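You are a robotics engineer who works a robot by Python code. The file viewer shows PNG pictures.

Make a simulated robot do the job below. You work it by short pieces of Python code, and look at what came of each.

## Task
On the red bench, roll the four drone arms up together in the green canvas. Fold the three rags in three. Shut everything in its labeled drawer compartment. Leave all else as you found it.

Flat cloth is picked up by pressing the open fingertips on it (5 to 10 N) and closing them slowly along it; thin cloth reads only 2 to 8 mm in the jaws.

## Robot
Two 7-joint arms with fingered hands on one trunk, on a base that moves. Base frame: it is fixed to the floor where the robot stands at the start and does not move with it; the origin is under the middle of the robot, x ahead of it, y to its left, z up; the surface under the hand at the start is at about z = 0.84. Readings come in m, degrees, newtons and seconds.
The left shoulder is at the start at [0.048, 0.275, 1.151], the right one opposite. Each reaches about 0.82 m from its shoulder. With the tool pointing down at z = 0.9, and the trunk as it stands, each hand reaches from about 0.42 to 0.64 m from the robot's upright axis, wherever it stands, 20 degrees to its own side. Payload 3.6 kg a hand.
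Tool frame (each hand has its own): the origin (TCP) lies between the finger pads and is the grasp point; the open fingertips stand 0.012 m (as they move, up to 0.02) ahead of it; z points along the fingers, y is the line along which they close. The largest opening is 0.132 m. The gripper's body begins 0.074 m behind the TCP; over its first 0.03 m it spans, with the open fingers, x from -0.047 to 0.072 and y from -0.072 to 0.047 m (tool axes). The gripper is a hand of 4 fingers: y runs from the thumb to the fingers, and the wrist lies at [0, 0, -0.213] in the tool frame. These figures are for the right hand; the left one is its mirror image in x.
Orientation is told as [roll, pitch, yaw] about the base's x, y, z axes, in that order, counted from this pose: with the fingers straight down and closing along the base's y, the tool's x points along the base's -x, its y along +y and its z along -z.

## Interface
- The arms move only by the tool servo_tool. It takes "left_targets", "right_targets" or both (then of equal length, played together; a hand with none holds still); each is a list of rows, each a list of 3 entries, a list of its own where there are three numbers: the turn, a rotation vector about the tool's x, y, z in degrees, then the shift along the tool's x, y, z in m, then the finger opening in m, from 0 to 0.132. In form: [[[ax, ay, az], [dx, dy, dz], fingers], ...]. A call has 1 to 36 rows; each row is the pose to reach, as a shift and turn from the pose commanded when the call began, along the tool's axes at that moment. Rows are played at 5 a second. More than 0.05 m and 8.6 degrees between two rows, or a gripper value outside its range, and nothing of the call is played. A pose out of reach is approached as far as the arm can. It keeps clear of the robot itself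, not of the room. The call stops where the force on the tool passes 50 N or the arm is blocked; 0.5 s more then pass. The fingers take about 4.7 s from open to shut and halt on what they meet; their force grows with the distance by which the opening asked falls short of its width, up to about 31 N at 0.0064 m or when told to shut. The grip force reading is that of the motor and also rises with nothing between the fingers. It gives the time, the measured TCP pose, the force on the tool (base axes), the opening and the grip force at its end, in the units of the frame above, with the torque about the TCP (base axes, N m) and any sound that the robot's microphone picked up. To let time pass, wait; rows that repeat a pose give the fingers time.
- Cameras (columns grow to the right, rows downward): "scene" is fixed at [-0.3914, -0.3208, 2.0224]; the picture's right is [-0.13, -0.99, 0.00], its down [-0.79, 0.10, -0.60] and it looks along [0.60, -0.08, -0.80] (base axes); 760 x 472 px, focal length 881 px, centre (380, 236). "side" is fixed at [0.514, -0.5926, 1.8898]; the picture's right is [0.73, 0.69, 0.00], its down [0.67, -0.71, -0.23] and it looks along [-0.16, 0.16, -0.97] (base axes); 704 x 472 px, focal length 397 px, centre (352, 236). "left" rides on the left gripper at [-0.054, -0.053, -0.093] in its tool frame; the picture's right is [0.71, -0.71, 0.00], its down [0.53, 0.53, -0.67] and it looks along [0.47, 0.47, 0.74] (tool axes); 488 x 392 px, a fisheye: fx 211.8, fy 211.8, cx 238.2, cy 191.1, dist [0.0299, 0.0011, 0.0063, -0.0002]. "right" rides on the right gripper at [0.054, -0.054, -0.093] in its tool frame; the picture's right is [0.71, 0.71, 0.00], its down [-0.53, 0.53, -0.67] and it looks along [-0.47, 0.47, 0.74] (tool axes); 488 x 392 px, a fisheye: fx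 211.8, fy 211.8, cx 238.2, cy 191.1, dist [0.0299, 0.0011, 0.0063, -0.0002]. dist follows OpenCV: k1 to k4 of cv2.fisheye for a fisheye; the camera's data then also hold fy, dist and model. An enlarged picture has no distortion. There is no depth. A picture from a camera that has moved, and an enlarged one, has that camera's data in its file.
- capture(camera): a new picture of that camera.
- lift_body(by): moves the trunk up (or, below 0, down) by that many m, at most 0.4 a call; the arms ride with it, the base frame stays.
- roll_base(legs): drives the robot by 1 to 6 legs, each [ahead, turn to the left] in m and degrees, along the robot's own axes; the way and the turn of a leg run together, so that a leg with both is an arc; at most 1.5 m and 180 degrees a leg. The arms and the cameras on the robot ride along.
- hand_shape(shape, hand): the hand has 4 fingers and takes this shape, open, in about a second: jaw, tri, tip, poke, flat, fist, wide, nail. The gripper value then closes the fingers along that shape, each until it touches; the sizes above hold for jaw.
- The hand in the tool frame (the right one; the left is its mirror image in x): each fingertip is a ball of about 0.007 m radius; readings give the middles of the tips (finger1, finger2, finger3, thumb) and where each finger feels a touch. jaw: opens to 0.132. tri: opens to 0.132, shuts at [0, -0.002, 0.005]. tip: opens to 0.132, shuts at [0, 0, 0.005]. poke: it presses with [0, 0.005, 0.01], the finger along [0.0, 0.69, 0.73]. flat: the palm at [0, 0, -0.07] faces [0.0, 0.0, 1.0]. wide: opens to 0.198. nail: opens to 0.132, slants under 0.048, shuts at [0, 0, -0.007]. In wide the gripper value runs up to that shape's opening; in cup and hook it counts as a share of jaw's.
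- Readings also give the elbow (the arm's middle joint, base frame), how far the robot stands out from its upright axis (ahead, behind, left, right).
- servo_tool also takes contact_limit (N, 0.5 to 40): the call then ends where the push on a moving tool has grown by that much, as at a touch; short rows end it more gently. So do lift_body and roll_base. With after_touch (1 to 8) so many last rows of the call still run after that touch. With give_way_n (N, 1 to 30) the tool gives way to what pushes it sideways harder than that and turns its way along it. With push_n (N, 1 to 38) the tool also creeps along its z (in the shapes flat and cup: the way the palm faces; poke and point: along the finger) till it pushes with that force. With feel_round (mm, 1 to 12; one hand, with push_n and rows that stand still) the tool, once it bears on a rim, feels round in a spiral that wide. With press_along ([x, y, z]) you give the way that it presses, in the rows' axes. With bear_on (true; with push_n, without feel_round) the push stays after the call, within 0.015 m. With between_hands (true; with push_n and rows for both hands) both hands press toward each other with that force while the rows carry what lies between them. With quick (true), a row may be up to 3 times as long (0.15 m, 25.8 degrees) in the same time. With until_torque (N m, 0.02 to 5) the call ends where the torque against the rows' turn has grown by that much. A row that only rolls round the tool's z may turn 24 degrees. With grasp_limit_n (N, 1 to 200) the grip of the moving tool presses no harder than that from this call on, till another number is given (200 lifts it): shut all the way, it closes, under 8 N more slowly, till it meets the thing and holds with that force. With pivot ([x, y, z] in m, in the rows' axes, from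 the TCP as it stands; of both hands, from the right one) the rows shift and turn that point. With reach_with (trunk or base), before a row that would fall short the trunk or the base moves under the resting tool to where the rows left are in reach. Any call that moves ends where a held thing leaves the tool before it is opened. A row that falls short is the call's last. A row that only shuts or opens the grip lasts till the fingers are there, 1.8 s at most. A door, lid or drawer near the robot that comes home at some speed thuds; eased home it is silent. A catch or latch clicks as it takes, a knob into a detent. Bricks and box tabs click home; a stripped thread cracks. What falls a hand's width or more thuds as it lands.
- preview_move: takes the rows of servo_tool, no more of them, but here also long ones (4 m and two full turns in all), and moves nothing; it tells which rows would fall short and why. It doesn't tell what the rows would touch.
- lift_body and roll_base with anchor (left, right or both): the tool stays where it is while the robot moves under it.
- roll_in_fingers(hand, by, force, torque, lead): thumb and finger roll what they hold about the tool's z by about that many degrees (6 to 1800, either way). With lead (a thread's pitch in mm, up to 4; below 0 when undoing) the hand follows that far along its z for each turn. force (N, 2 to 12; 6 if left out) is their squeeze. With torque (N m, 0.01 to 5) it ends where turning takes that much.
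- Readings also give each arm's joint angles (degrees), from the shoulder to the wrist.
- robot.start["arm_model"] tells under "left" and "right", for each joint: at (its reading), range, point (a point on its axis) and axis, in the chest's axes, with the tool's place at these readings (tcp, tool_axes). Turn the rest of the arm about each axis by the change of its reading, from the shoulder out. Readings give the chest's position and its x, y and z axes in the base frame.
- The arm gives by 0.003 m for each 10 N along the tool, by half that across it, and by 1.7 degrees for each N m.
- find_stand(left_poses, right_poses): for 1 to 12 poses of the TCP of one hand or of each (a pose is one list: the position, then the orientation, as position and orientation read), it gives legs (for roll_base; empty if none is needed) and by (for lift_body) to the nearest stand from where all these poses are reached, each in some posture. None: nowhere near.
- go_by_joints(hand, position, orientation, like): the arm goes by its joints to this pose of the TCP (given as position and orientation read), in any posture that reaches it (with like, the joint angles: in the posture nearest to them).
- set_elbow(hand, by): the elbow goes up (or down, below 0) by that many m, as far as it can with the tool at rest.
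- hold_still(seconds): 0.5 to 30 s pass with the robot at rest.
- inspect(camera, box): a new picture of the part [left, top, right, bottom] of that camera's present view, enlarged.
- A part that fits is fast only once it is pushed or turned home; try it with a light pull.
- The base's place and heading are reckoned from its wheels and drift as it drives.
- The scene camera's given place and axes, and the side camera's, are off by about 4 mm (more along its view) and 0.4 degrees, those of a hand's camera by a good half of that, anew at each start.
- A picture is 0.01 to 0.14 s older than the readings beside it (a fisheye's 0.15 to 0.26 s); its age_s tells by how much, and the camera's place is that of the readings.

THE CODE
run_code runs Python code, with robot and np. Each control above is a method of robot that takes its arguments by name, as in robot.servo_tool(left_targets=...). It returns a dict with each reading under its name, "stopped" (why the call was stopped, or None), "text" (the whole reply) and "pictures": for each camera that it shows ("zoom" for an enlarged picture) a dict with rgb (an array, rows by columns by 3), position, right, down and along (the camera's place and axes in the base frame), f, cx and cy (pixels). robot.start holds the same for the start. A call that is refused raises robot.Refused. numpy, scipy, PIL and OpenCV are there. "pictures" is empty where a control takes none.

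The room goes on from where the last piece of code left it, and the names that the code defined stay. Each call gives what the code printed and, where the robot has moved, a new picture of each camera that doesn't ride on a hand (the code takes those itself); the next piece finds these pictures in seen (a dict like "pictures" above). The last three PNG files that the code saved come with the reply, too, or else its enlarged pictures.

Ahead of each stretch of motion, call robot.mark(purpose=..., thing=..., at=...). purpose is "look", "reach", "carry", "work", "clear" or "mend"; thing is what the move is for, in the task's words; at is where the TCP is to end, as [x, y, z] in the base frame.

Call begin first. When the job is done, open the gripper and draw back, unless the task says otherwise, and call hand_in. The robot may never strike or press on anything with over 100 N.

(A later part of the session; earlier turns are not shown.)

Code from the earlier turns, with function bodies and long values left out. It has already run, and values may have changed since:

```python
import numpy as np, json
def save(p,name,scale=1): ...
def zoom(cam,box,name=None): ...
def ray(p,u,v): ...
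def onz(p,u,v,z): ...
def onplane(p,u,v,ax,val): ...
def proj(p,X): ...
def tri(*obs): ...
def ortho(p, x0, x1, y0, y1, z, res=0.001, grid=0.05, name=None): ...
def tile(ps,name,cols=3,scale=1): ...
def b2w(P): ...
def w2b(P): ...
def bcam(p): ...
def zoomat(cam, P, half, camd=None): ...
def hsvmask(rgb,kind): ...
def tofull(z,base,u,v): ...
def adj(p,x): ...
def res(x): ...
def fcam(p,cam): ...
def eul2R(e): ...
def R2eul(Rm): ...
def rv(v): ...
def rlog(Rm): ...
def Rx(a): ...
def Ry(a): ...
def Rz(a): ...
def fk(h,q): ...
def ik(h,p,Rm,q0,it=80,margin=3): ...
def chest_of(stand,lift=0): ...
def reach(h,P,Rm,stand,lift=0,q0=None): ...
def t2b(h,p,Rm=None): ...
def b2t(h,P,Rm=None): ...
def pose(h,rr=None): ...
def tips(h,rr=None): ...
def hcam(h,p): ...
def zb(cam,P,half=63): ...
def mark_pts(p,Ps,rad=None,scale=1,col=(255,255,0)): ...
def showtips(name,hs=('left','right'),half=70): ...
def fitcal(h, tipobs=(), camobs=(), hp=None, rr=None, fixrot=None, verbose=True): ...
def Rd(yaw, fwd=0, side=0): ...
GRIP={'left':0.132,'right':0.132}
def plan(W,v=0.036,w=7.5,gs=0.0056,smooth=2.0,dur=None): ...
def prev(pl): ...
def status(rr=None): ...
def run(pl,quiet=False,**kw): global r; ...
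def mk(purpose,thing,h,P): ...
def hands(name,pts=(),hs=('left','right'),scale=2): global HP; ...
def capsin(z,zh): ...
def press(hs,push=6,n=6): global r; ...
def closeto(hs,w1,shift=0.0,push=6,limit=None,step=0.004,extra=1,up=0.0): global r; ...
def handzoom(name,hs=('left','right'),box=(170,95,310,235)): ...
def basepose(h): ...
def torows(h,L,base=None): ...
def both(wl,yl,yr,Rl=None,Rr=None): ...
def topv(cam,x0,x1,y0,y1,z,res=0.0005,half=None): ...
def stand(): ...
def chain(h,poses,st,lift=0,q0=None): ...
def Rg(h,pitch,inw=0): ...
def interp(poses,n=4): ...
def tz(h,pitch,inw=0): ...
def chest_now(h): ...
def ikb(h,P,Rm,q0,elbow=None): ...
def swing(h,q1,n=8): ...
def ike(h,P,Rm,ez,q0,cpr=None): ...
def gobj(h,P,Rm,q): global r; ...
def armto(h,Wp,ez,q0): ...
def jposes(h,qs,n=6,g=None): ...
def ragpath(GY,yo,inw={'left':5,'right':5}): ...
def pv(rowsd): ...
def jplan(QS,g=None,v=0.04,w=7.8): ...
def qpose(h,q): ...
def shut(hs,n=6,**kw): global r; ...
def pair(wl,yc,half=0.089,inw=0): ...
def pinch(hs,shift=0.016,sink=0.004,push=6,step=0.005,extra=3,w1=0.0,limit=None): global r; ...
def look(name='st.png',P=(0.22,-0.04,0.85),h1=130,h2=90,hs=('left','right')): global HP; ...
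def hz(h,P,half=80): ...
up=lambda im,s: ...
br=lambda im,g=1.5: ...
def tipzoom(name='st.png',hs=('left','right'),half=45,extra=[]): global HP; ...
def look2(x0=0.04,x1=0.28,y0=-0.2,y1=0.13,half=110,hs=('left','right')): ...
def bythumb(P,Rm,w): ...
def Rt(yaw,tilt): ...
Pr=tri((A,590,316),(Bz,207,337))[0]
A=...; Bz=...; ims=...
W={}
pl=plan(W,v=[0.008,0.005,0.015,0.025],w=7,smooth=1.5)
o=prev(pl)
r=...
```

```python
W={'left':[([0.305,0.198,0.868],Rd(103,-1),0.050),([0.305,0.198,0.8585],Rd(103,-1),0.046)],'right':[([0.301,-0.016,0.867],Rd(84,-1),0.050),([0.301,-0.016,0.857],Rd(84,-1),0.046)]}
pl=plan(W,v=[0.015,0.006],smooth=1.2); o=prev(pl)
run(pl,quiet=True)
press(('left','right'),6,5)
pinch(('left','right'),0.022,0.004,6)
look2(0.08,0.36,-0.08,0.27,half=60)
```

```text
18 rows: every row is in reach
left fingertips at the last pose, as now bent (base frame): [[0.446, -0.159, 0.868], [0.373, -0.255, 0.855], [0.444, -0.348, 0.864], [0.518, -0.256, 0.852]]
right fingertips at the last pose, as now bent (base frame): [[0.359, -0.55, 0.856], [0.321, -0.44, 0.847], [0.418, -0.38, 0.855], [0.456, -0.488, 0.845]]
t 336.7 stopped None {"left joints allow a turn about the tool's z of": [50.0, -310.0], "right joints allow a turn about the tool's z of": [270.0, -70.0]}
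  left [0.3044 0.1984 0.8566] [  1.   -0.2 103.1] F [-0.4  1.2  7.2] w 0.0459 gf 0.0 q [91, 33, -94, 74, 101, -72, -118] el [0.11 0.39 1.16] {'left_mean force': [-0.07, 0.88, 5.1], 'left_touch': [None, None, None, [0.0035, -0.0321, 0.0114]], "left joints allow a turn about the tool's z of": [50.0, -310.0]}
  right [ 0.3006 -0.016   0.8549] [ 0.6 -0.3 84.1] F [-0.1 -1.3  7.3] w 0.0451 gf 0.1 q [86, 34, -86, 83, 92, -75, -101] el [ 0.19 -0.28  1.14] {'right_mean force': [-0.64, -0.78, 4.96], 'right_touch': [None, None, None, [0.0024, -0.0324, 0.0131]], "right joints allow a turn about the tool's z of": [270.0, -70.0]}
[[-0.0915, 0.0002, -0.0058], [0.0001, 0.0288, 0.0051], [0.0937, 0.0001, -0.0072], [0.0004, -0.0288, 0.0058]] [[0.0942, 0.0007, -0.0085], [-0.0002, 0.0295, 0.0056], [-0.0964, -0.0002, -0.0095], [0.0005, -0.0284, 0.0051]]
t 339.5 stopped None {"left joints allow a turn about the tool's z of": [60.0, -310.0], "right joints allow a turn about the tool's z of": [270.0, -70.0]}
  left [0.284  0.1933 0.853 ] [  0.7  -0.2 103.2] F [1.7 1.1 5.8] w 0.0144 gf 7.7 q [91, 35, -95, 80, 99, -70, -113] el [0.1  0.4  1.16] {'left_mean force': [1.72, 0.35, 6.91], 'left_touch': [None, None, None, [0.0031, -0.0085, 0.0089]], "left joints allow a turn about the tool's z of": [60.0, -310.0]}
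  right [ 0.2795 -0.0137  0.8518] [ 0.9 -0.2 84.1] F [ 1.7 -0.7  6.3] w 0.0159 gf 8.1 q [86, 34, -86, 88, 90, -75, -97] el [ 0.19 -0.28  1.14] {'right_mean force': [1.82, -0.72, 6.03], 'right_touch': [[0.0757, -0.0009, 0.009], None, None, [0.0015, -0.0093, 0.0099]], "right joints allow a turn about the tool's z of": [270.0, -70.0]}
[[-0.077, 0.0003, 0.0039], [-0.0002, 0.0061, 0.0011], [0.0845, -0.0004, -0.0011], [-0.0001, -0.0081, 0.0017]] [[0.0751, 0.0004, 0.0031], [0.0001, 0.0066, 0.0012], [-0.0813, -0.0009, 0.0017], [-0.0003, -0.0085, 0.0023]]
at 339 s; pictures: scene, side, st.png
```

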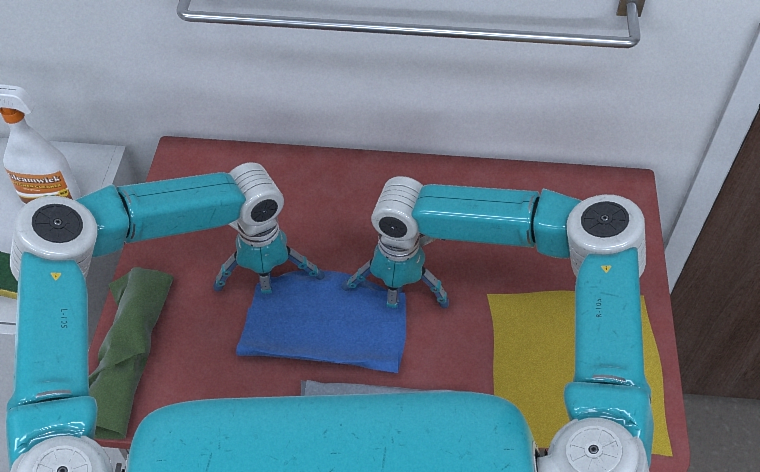

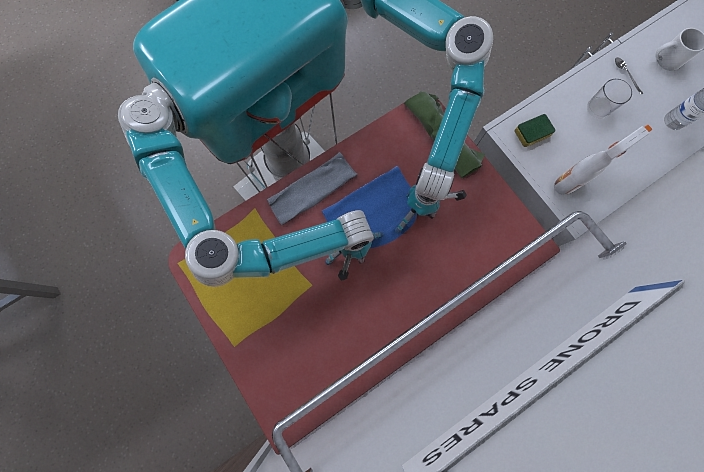

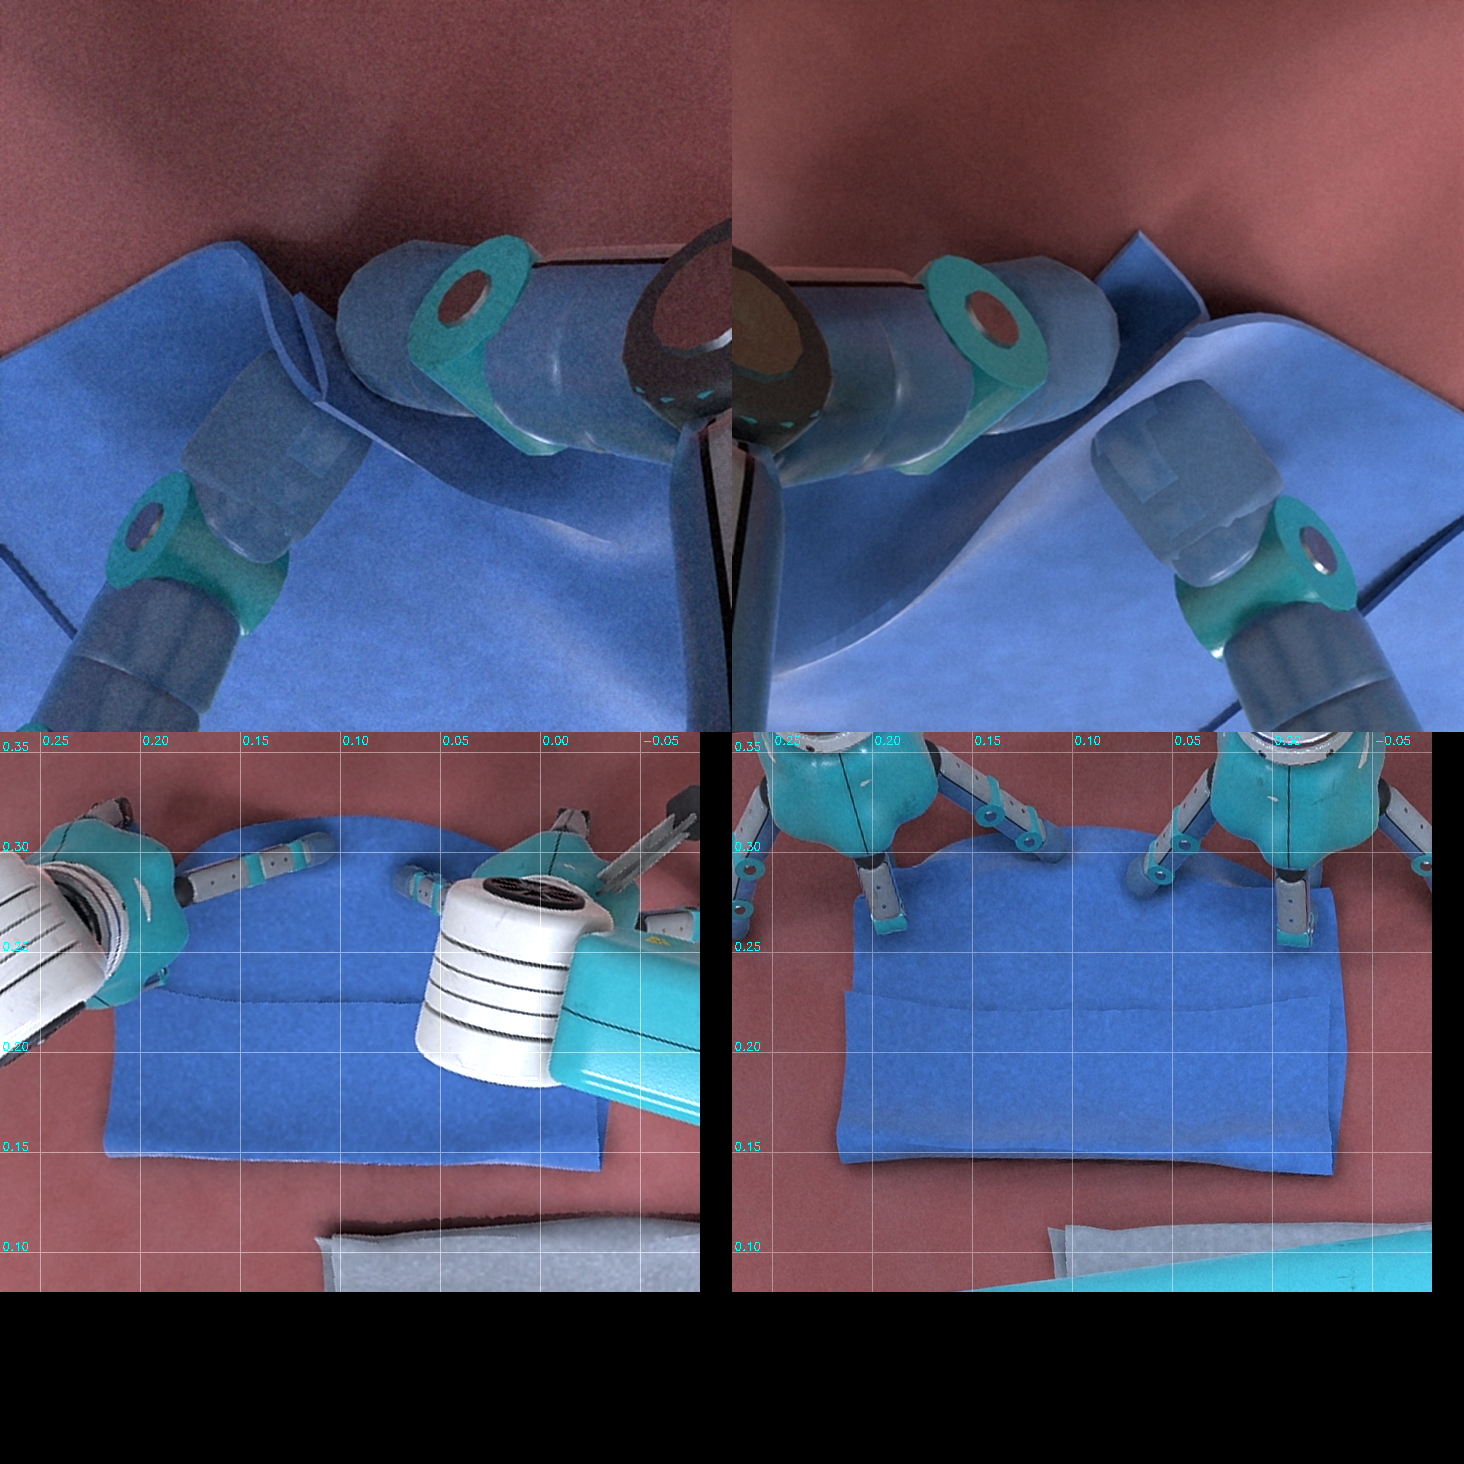

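```python
W={'left':[([0.280,0.194,0.871],Rd(102,3)),([0.258,0.196,0.891],Rd(100,12)),([0.222,0.198,0.891],Rd(98,29)),([0.192,0.199,0.874],Rd(96,46))],
   'right':[([0.276,-0.014,0.870],Rd(84,3)),([0.254,-0.014,0.890],Rd(85,12)),([0.218,-0.014,0.890],Rd(86,29)),([0.187,-0.014,0.873],Rd(87,46))]}
pl=plan(W,v=0.012,w=5); o=prev(pl)
if 'every row is in reach' in o['text']:
    mk('work','blue rag','left',[0.192,0.199,0.874]); run(pl); look2(0.08,0.30,-0.08,0.27,half=110)
```

```text
13 rows: every row is in reach
left fingertips at the last pose, as now bent (base frame): [[0.35, -0.153, 0.865], [0.331, -0.228, 0.868], [0.32, -0.311, 0.88], [0.342, -0.229, 0.878]]
right fingertips at the last pose, as now bent (base frame): [[0.26, -0.509, 0.861], [0.274, -0.434, 0.86], [0.301, -0.358, 0.867], [0.285, -0.438, 0.871]]
t 343.1 stopped None {"left joints allow a turn about the tool's z of": [140.0, -310.0], "right joints allow a turn about the tool's z of": [230.0, -110.0]}
  left [0.1925 0.1996 0.873 ] [-45.5   4.4  94.3] F [-0.5 -0.4 -1.6] w 0.0089 gf 7.9 q [90, 46, -106, 136, 25, -81, -55] el [0.08 0.45 1.16] {"left joints allow a turn about the tool's z of": [140.0, -310.0]}
  right [ 0.1864 -0.0135  0.8724] [-45.7  -1.8  87.7] F [-0.9  0.3 -0.5] w 0.0104 gf 8.4 q [93, 24, -103, 129, 41, -100, -39] el [ 0.19 -0.22  1.15] {"right joints allow a turn about the tool's z of": [230.0, -110.0]}
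at 347 s; pictures: scene, side, st.png
```

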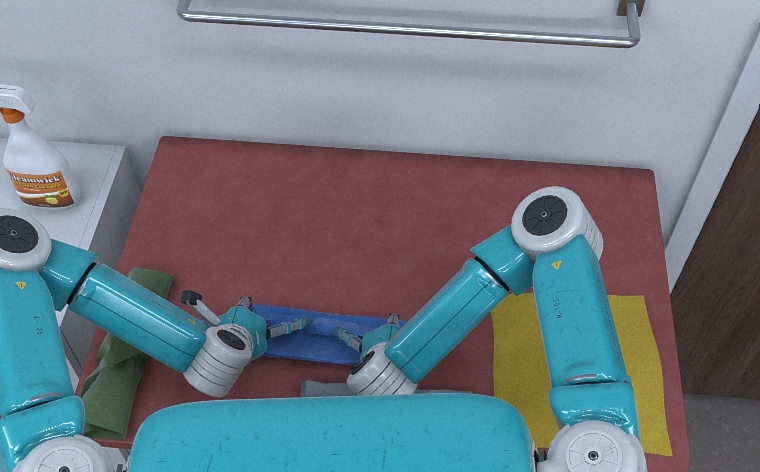

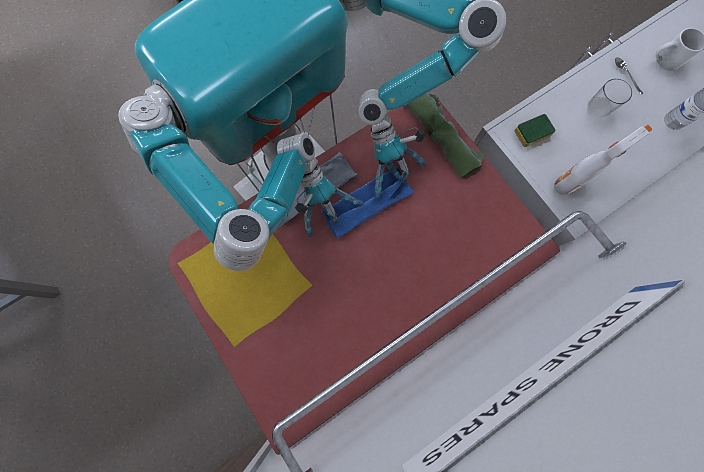

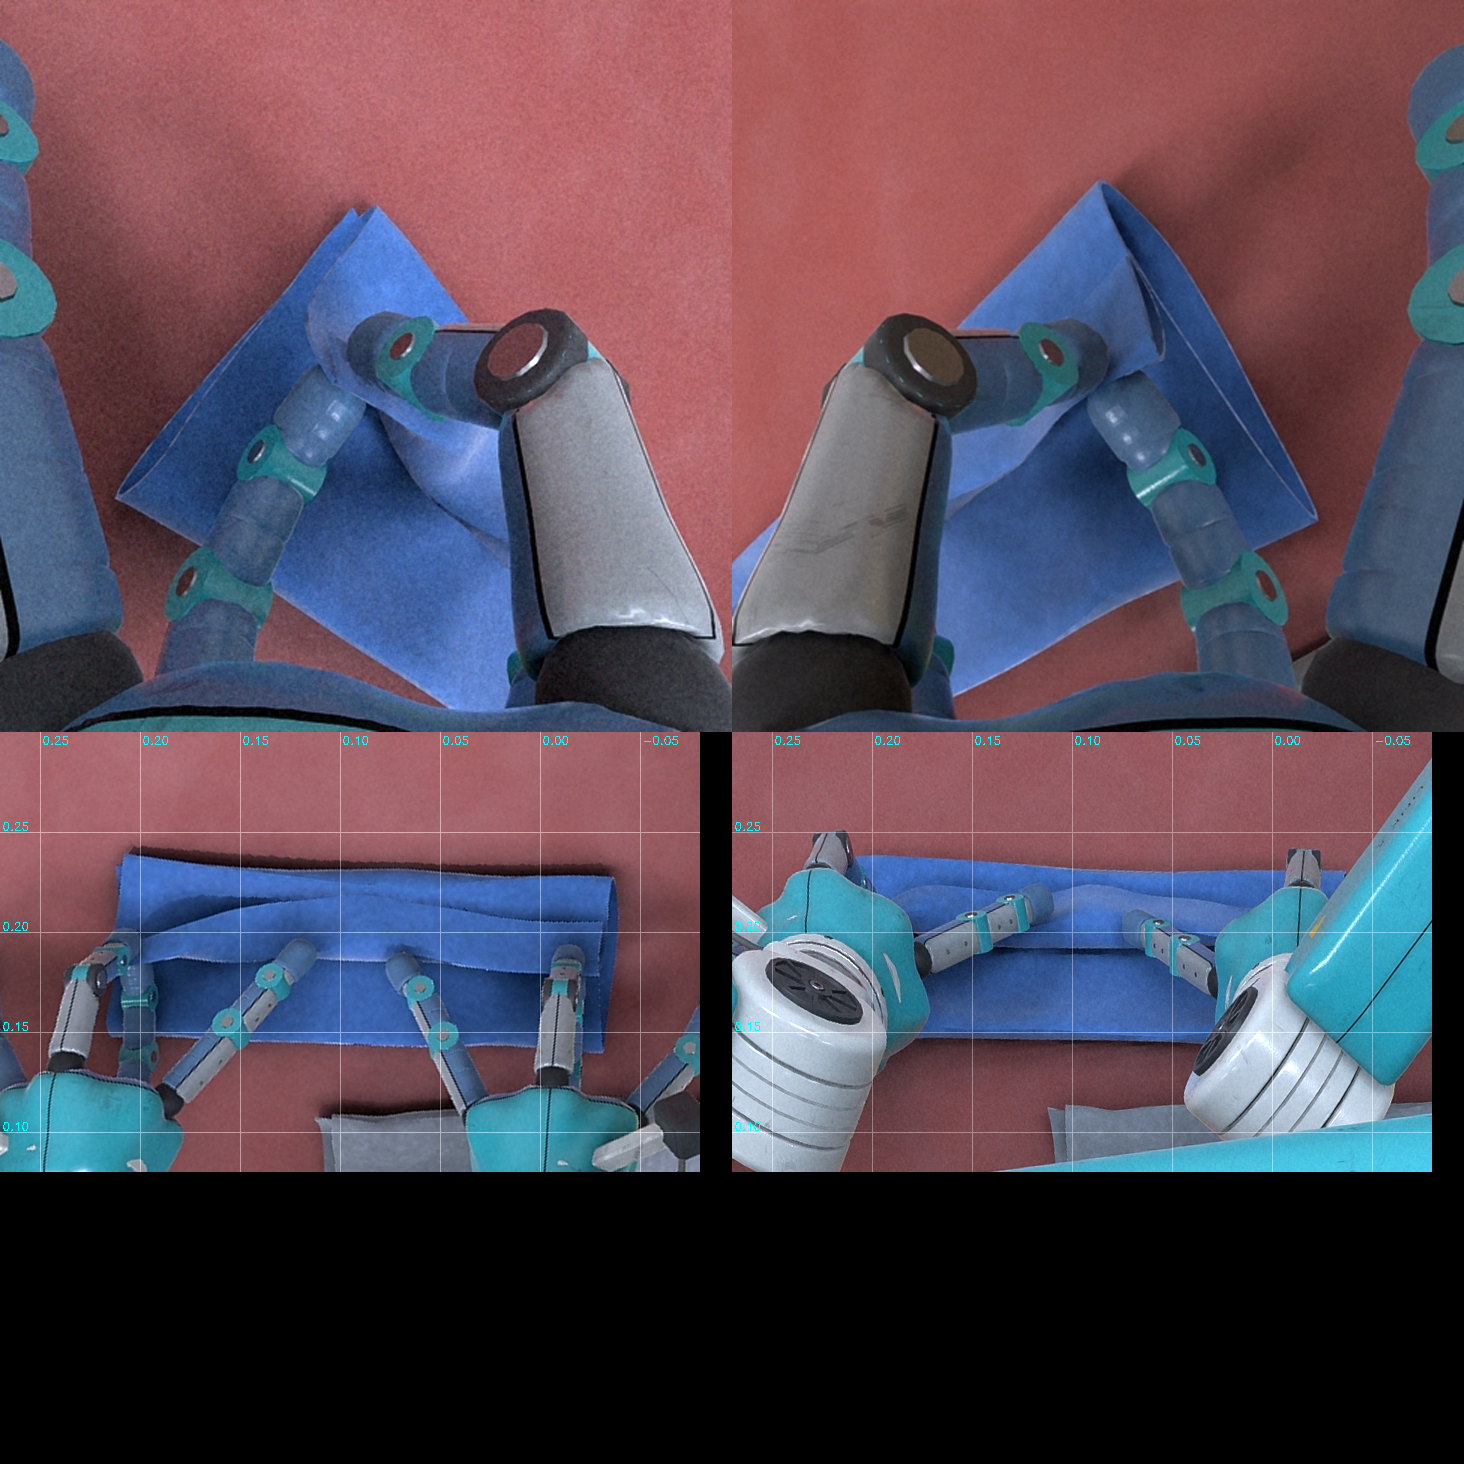

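```python
W={'left':[([0.186,0.206,0.875],Rd(94,48))],'right':[([0.183,-0.017,0.875],Rd(88,48))]}
pl=plan(W,v=0.004,w=3); o=prev(pl)
run(pl); look2(0.08,0.30,-0.08,0.27,half=110)
```

```text
5 rows: every row is in reach
left fingertips at the last pose, as now bent (base frame): [[0.348, -0.145, 0.869], [0.328, -0.22, 0.87], [0.313, -0.303, 0.88], [0.338, -0.222, 0.879]]
right fingertips at the last pose, as now bent (base frame): [[0.257, -0.512, 0.864], [0.271, -0.438, 0.862], [0.295, -0.356, 0.871], [0.28, -0.44, 0.872]]
t 353.2 stopped None {"left joints allow a turn about the tool's z of": [140.0, -320.0], "right joints allow a turn about the tool's z of": [230.0, -100.0]}
  left [0.1853 0.2052 0.8741] [-48.    2.9  92.4] F [-0.4 -2.1 -1.5] w 0.0089 gf 7.9 q [90, 46, -108, 139, 21, -84, -55] el [0.08 0.45 1.16] {"left joints allow a turn about the tool's z of": [140.0, -320.0]}
  right [ 0.1828 -0.0174  0.8747] [-48.1  -1.7  89. ] F [-0.7  2.3 -0.5] w 0.0104 gf 8.0 q [93, 24, -104, 131, 38, -102, -37] el [ 0.19 -0.21  1.15] {"right joints allow a turn about the tool's z of": [230.0, -100.0]}
at 357 s; pictures: scene, side, st.png
```

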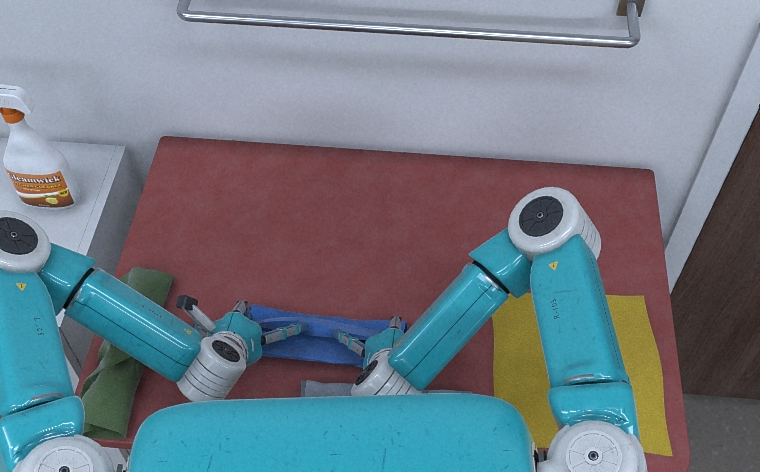

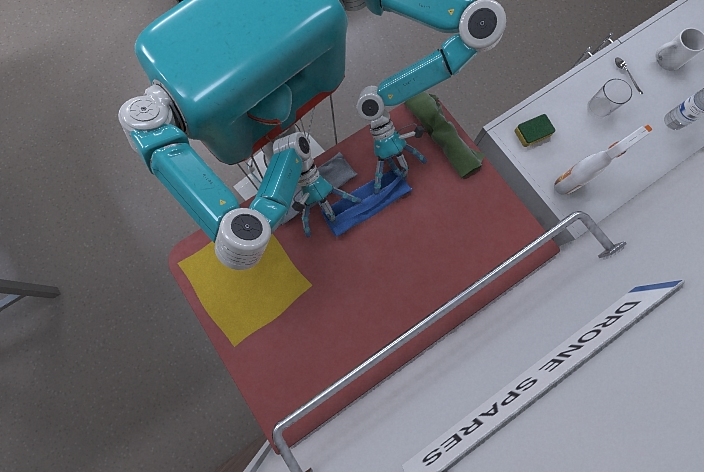

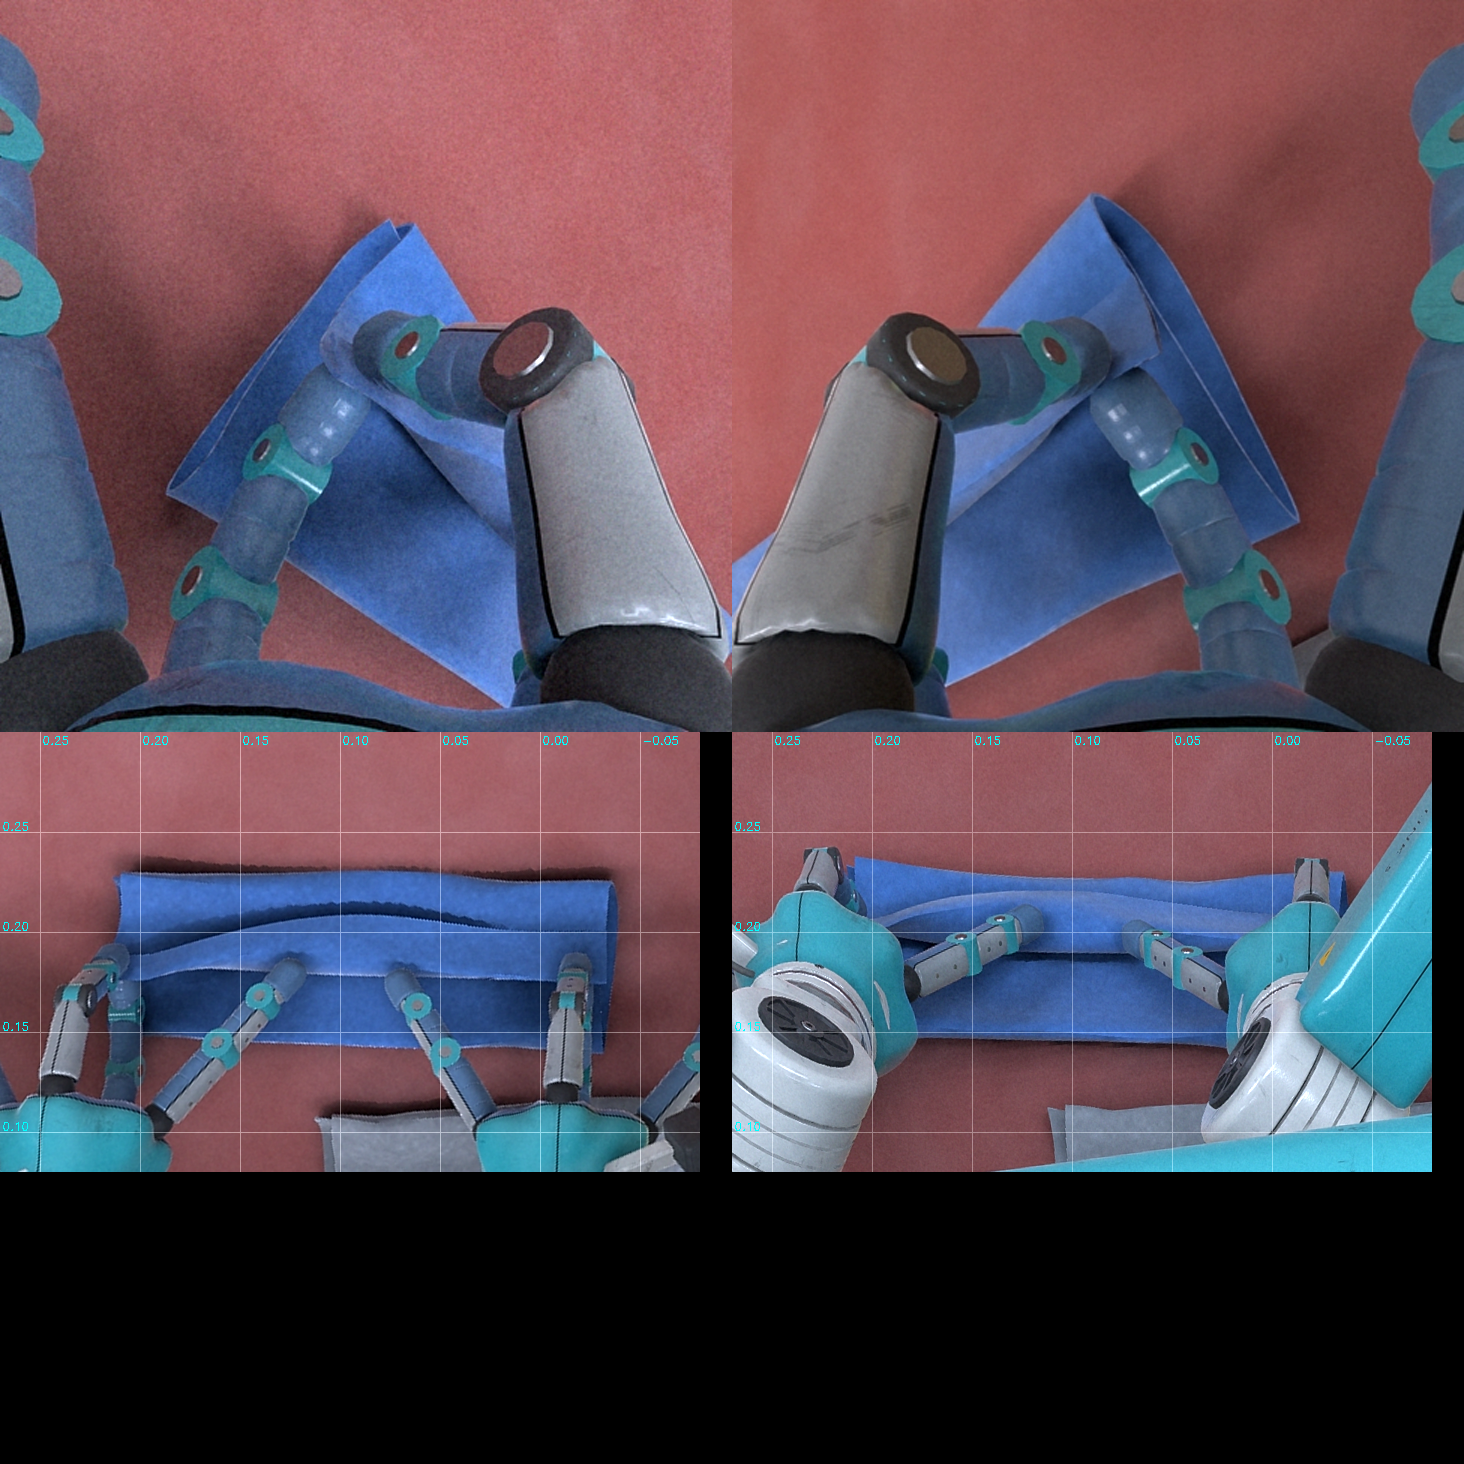

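```python
W={'left':[([0.184,0.203,0.873],Rd(94,48),0.0),([0.183,0.202,0.872],Rd(94,48),0.0),([0.183,0.202,0.872],Rd(94,48),0.0)],
   'right':[([0.180,-0.016,0.873],Rd(88,48),0.004),([0.172,-0.017,0.877],Rd(88,44),0.028),([0.148,-0.022,0.90],Rd(88,30),0.03)]}
pl=plan(W,v=[0.004,0.004,0.01],w=4,smooth=1.5); o=prev(pl)
if 'every row is in reach' in o['text']:
    mk('clear','blue rag','right',[0.148,-0.022,0.90]); run(pl); look2(0.08,0.30,-0.08,0.27,half=110)
```

```text
11 rows: every row is in reach
left fingertips at the last pose, as now bent (base frame): [[0.344, -0.148, 0.867], [0.325, -0.223, 0.867], [0.311, -0.306, 0.878], [0.335, -0.224, 0.876]]
right fingertips at the last pose, as now bent (base frame): [[0.22, -0.509, 0.89], [0.235, -0.434, 0.889], [0.261, -0.353, 0.895], [0.247, -0.437, 0.895]]
t 364.2 stopped None {"left joints allow a turn about the tool's z of": [130.0, -310.0], "right joints allow a turn about the tool's z of": [230.0, -150.0]}
  left [0.1835 0.2028 0.8721] [-48.    2.9  93. ] F [-0.5 -0.3 -1.5] w 0.0089 gf 7.7 q [89, 45, -108, 139, 21, -85, -54] el [0.08 0.45 1.16] {"left joints allow a turn about the tool's z of": [130.0, -310.0]}
  right [ 0.1481 -0.0222  0.9   ] [-29.9  -0.8  88.2] F [-0.3 -0.2 -0.1] w 0.0303 gf 0.1 q [94, 31, -92, 134, 59, -94, -46] el [ 0.19 -0.25  1.17] {"right joints allow a turn about the tool's z of": [230.0, -150.0]}
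at 367 s; pictures: scene, side, st.png
```

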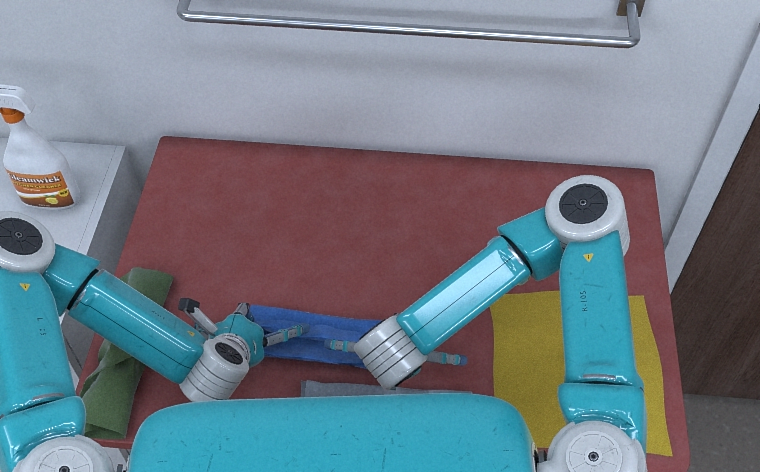

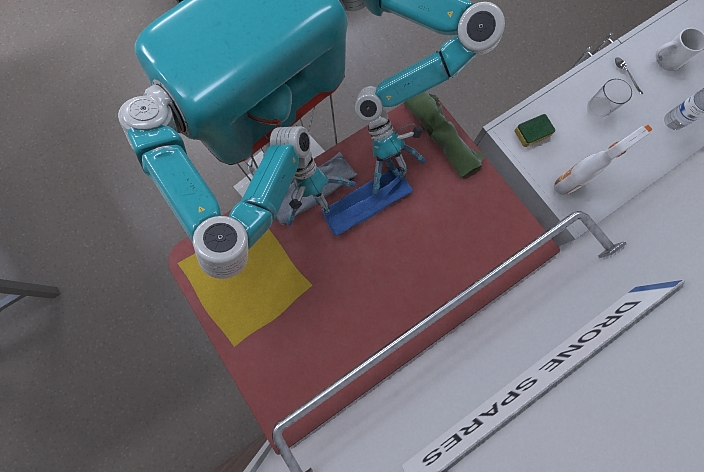

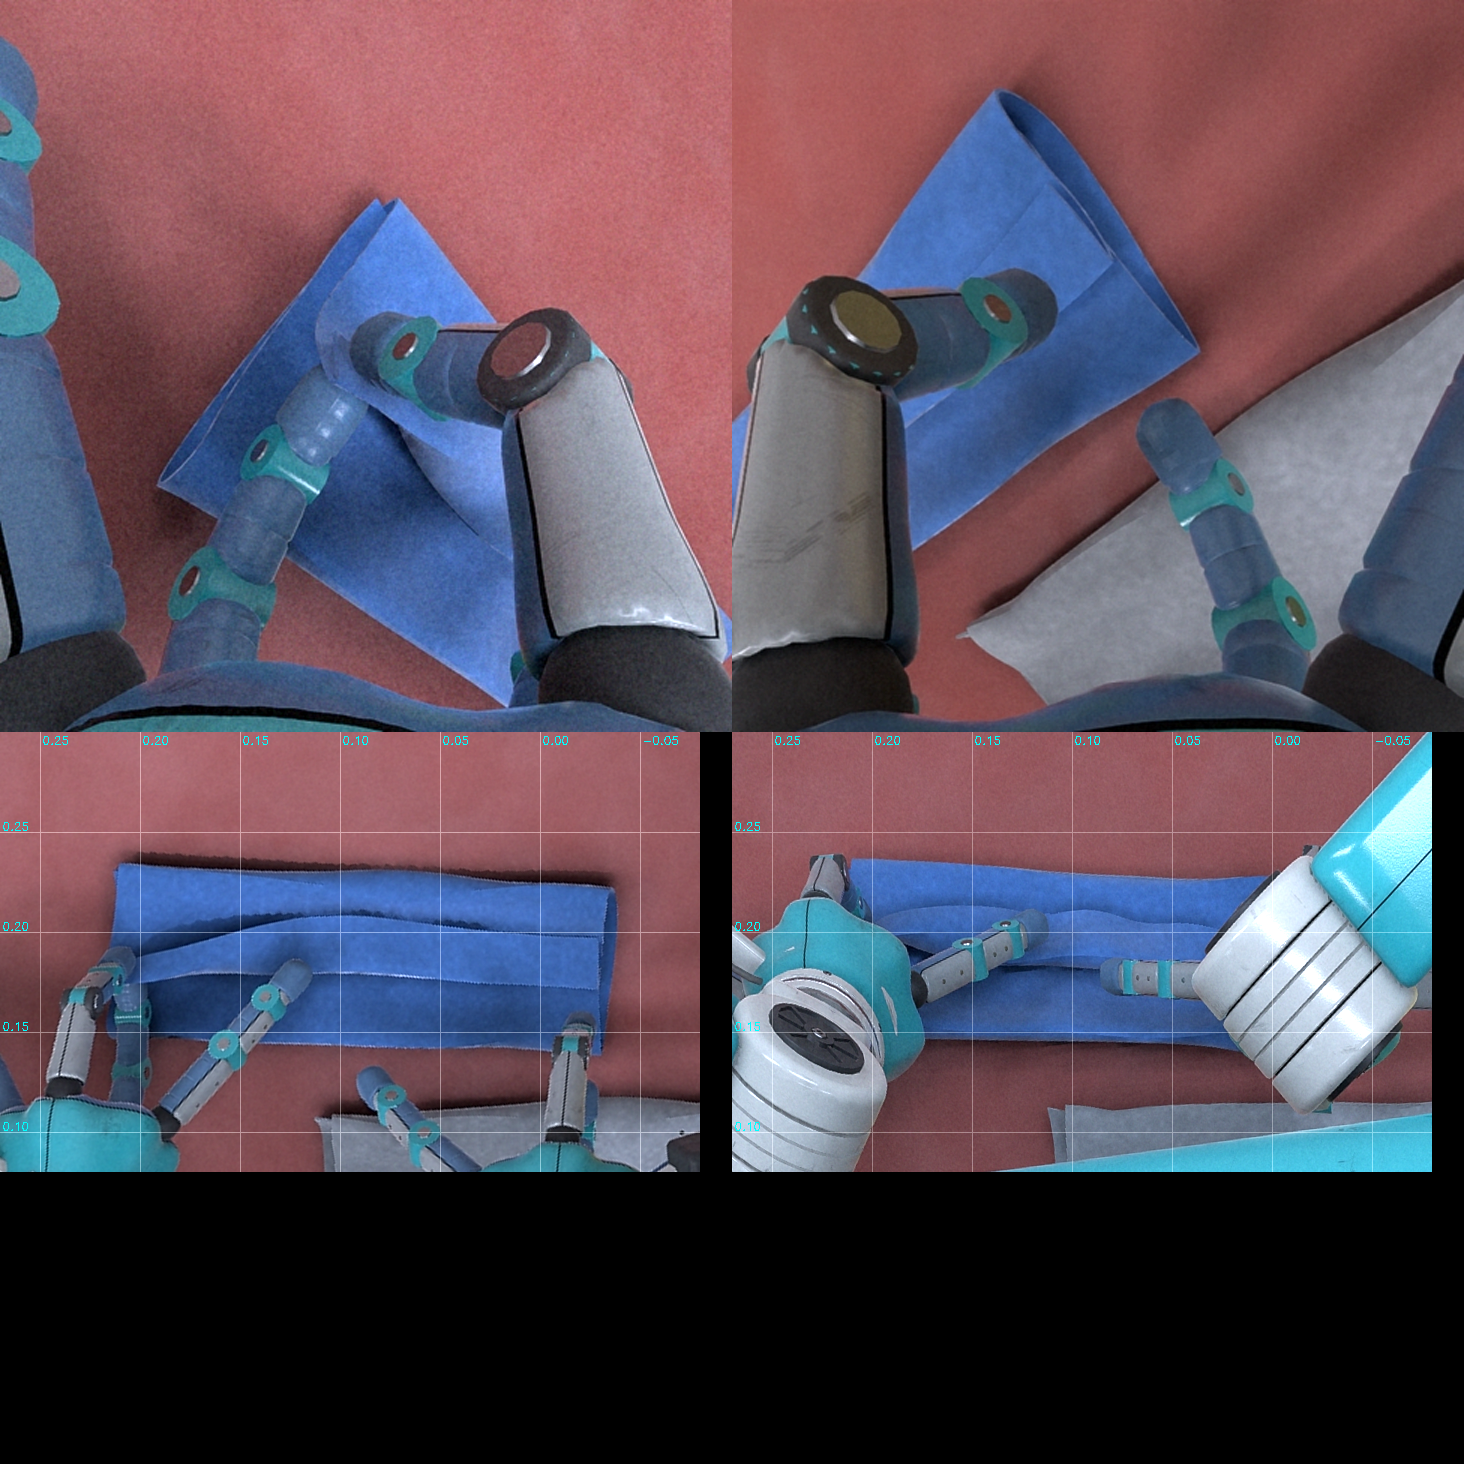

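```python
W={'left':[([0.181,0.203,0.872],Rd(94,48),0.004),([0.172,0.204,0.877],Rd(94,42),0.028),([0.152,0.206,0.895],Rd(94,25),0.034),([0.16,0.20,0.91],Rd(94,5),0.045)],
   'right':[([0.155,-0.022,0.905],Rd(88,26),0.032),([0.17,-0.022,0.905],Rd(88,10),0.045),([0.175,-0.022,0.905],Rd(88,-5),0.05),([0.18,-0.022,0.905],Rd(88,-15),0.055)]}
pl=plan(W,v=[0.004,0.004,0.01,0.012],w=5,smooth=1.5); o=prev(pl)
if 'every row is in reach' in o['text']:
    mk('clear','blue rag','left',[0.16,0.20,0.91]); run(pl); look2(0.08,0.30,-0.08,0.27,half=110)
```

```text
16 rows: every row is in reach
left fingertips at the last pose, as now bent (base frame): [[0.317, -0.144, 0.907], [0.298, -0.219, 0.907], [0.289, -0.304, 0.912], [0.312, -0.221, 0.908]]
right fingertips at the last pose, as now bent (base frame): [[0.247, -0.535, 0.908], [0.249, -0.436, 0.899], [0.297, -0.35, 0.908], [0.289, -0.447, 0.888]]
t 370.1 stopped None {"left joints allow a turn about the tool's z of": [70.0, -300.0], "right joints allow a turn about the tool's z of": [300.0, -80.0]}
  left [0.1596 0.1996 0.9106] [-4.9  0.3 93.8] F [ 0.  -0.1  0. ] w 0.0459 gf 0.0 q [102, 51, -98, 121, 91, -66, -95] el [0.06 0.45 1.24] {"left joints allow a turn about the tool's z of": [70.0, -300.0]}
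  right [ 0.1798 -0.0214  0.9051] [14.7  0.1 88. ] F [-0.5 -0.1  0.4] w 0.0544 gf 0.1 q [86, 40, -80, 103, 104, -82, -93] el [ 0.19 -0.31  1.15] {"right joints allow a turn about the tool's z of": [300.0, -80.0]}
at 370 s; pictures: scene, side, st.png
```

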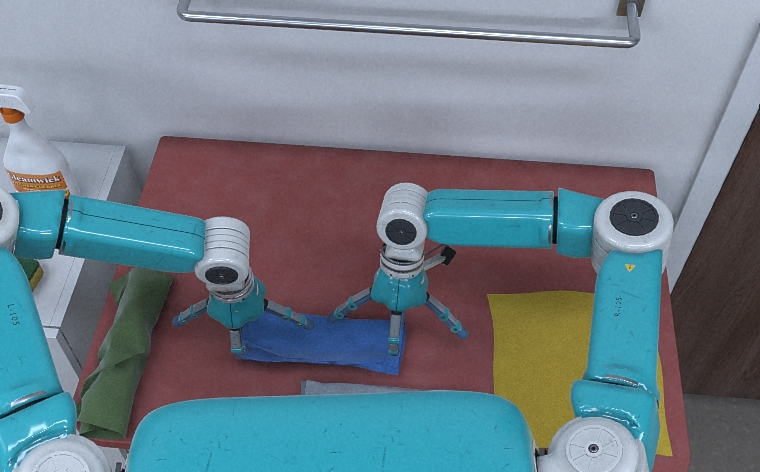

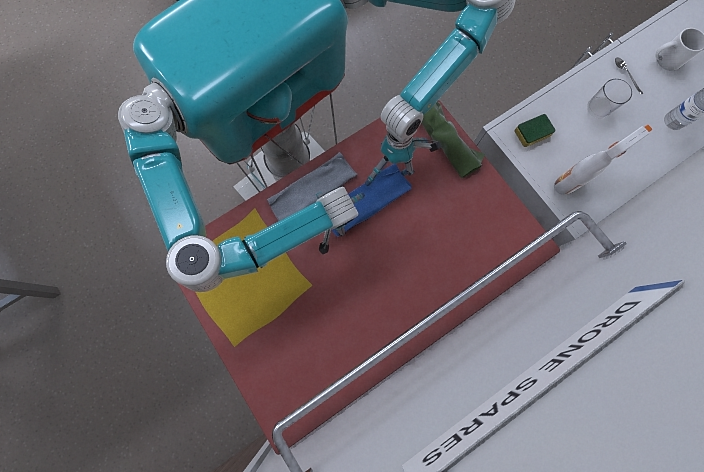

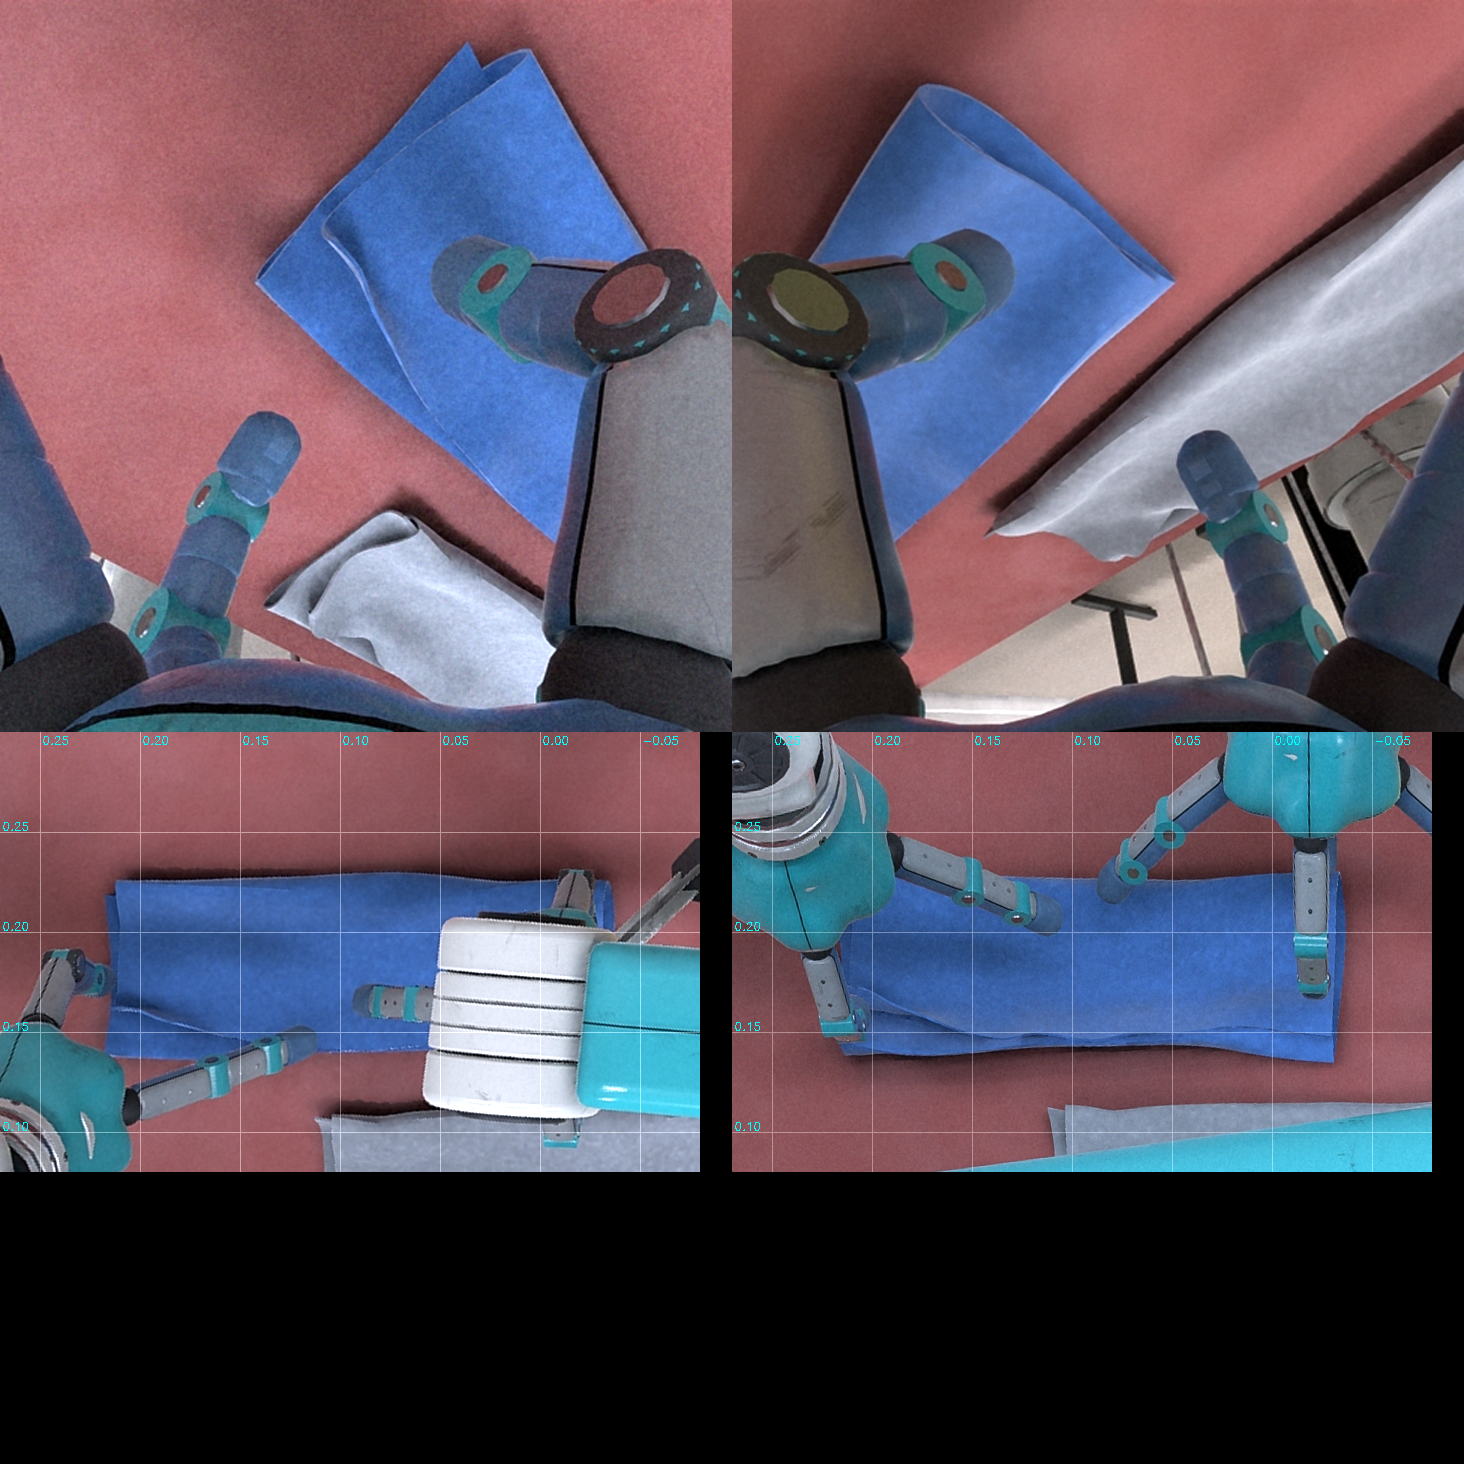

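```python
print(r['stands out'],stand())
def simlegs(st,legs):
    x,y,h=st
    for s,t in legs:
        c=s*(np.sinc(t/360)); m=np.radians(h+t/2); x+=c*np.cos(m); y+=c*np.sin(m); h+=t
    return (round(x,3),round(y,3),round(h,1))
legs=[[-0.22,24],[0,-70],[0.225,28.5]]; st=simlegs(stand(),legs); print(st)
for h,y,yw in (('left',-0.185,100),('right',-0.40,84)):
    print(h,'far',chain(h,[([0.29,y,0.855],Rd(yw)),([0.23,y,0.89],Rd(yw,20)),([0.175,y,0.873],Rd(yw,47))],st))
    print(h,'near',chain(h,[([0.06,y,0.855],Rd(yw)),([0.12,y,0.89],Rd(yw,-20)),([0.175,y,0.873],Rd(yw,-47))],st))
    print(h,'near, thumb outside',chain(h,[([0.2,y,0.9],Rd(yw+(90 if h=='left' else -90))),([0.06,y,0.855],Rd(yw+180)),([0.12,y,0.89],Rd(yw+180,-20)),([0.175,y,0.873],Rd(yw+180,-47))],st))
a=topv('side',0.0,0.36,-0.47,-0.1,0.843); b=topv('scene',0.0,0.36,-0.47,-0.1,0.843); tile([br(a),br(b,1.3)],'st.png',2)
```

```text
[0.48, 0.25, 0.47, 0.43] (np.float64(-0.204), np.float64(0.014), np.float64(7.5))
(np.float64(-0.207), np.float64(-0.15), np.float64(-10.0))
left far ['[93, 26, -93, 77, 98, -72, -93] ez1.15', '[102, 29, -97, 107, 76, -71, -58] ez1.21', '[107, 11, -109, 120, 53, -90, -20] ez1.20']
left near ['[99, 22, -95, 119, 86, -67, -44] ez1.18', '[91, 30, -86, 100, 111, -75, -77] ez1.16', '[80, 19, -79, 60, 126, -99, -105] ez1.08']
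left near, thumb outside ['[102, 31, -95, 99, 101, -68, 15] ez1.21', '[105, 22, -100, 119, 89, -60, 136] ez1.21', '[94, 30, -90, 100, 114, -71, 101] ez1.17', '[81, 20, -82, 60, 129, -97, 74] ez1.09']
right far ['[83, 39, -82, 78, 91, -78, -129] ez1.13', '[83, 56, -85, 115, 68, -69, -101] ez1.16', '[69, 59, -90, 140, 16, -79, -75] ez1.10']
right near ['[79, 61, -88, 136, 78, -75, -92] ez1.15', '[85, 52, -86, 107, 108, -85, -116] ez1.16', '[83, 29, -91, 58, 122, -111, -140] ez1.11']
right near, thumb outside ['[88, 53, -86, 105, 94, -77, -24] ez1.18', '[81, 61, -90, 136, 78, -73, 89] ez1.16', '[87, 52, -88, 107, 109, -84, 64] ez1.17', '[85, 29, -94, 58, 125, -109, 39] ez1.12']
at 370 s; pictures: st.png
```

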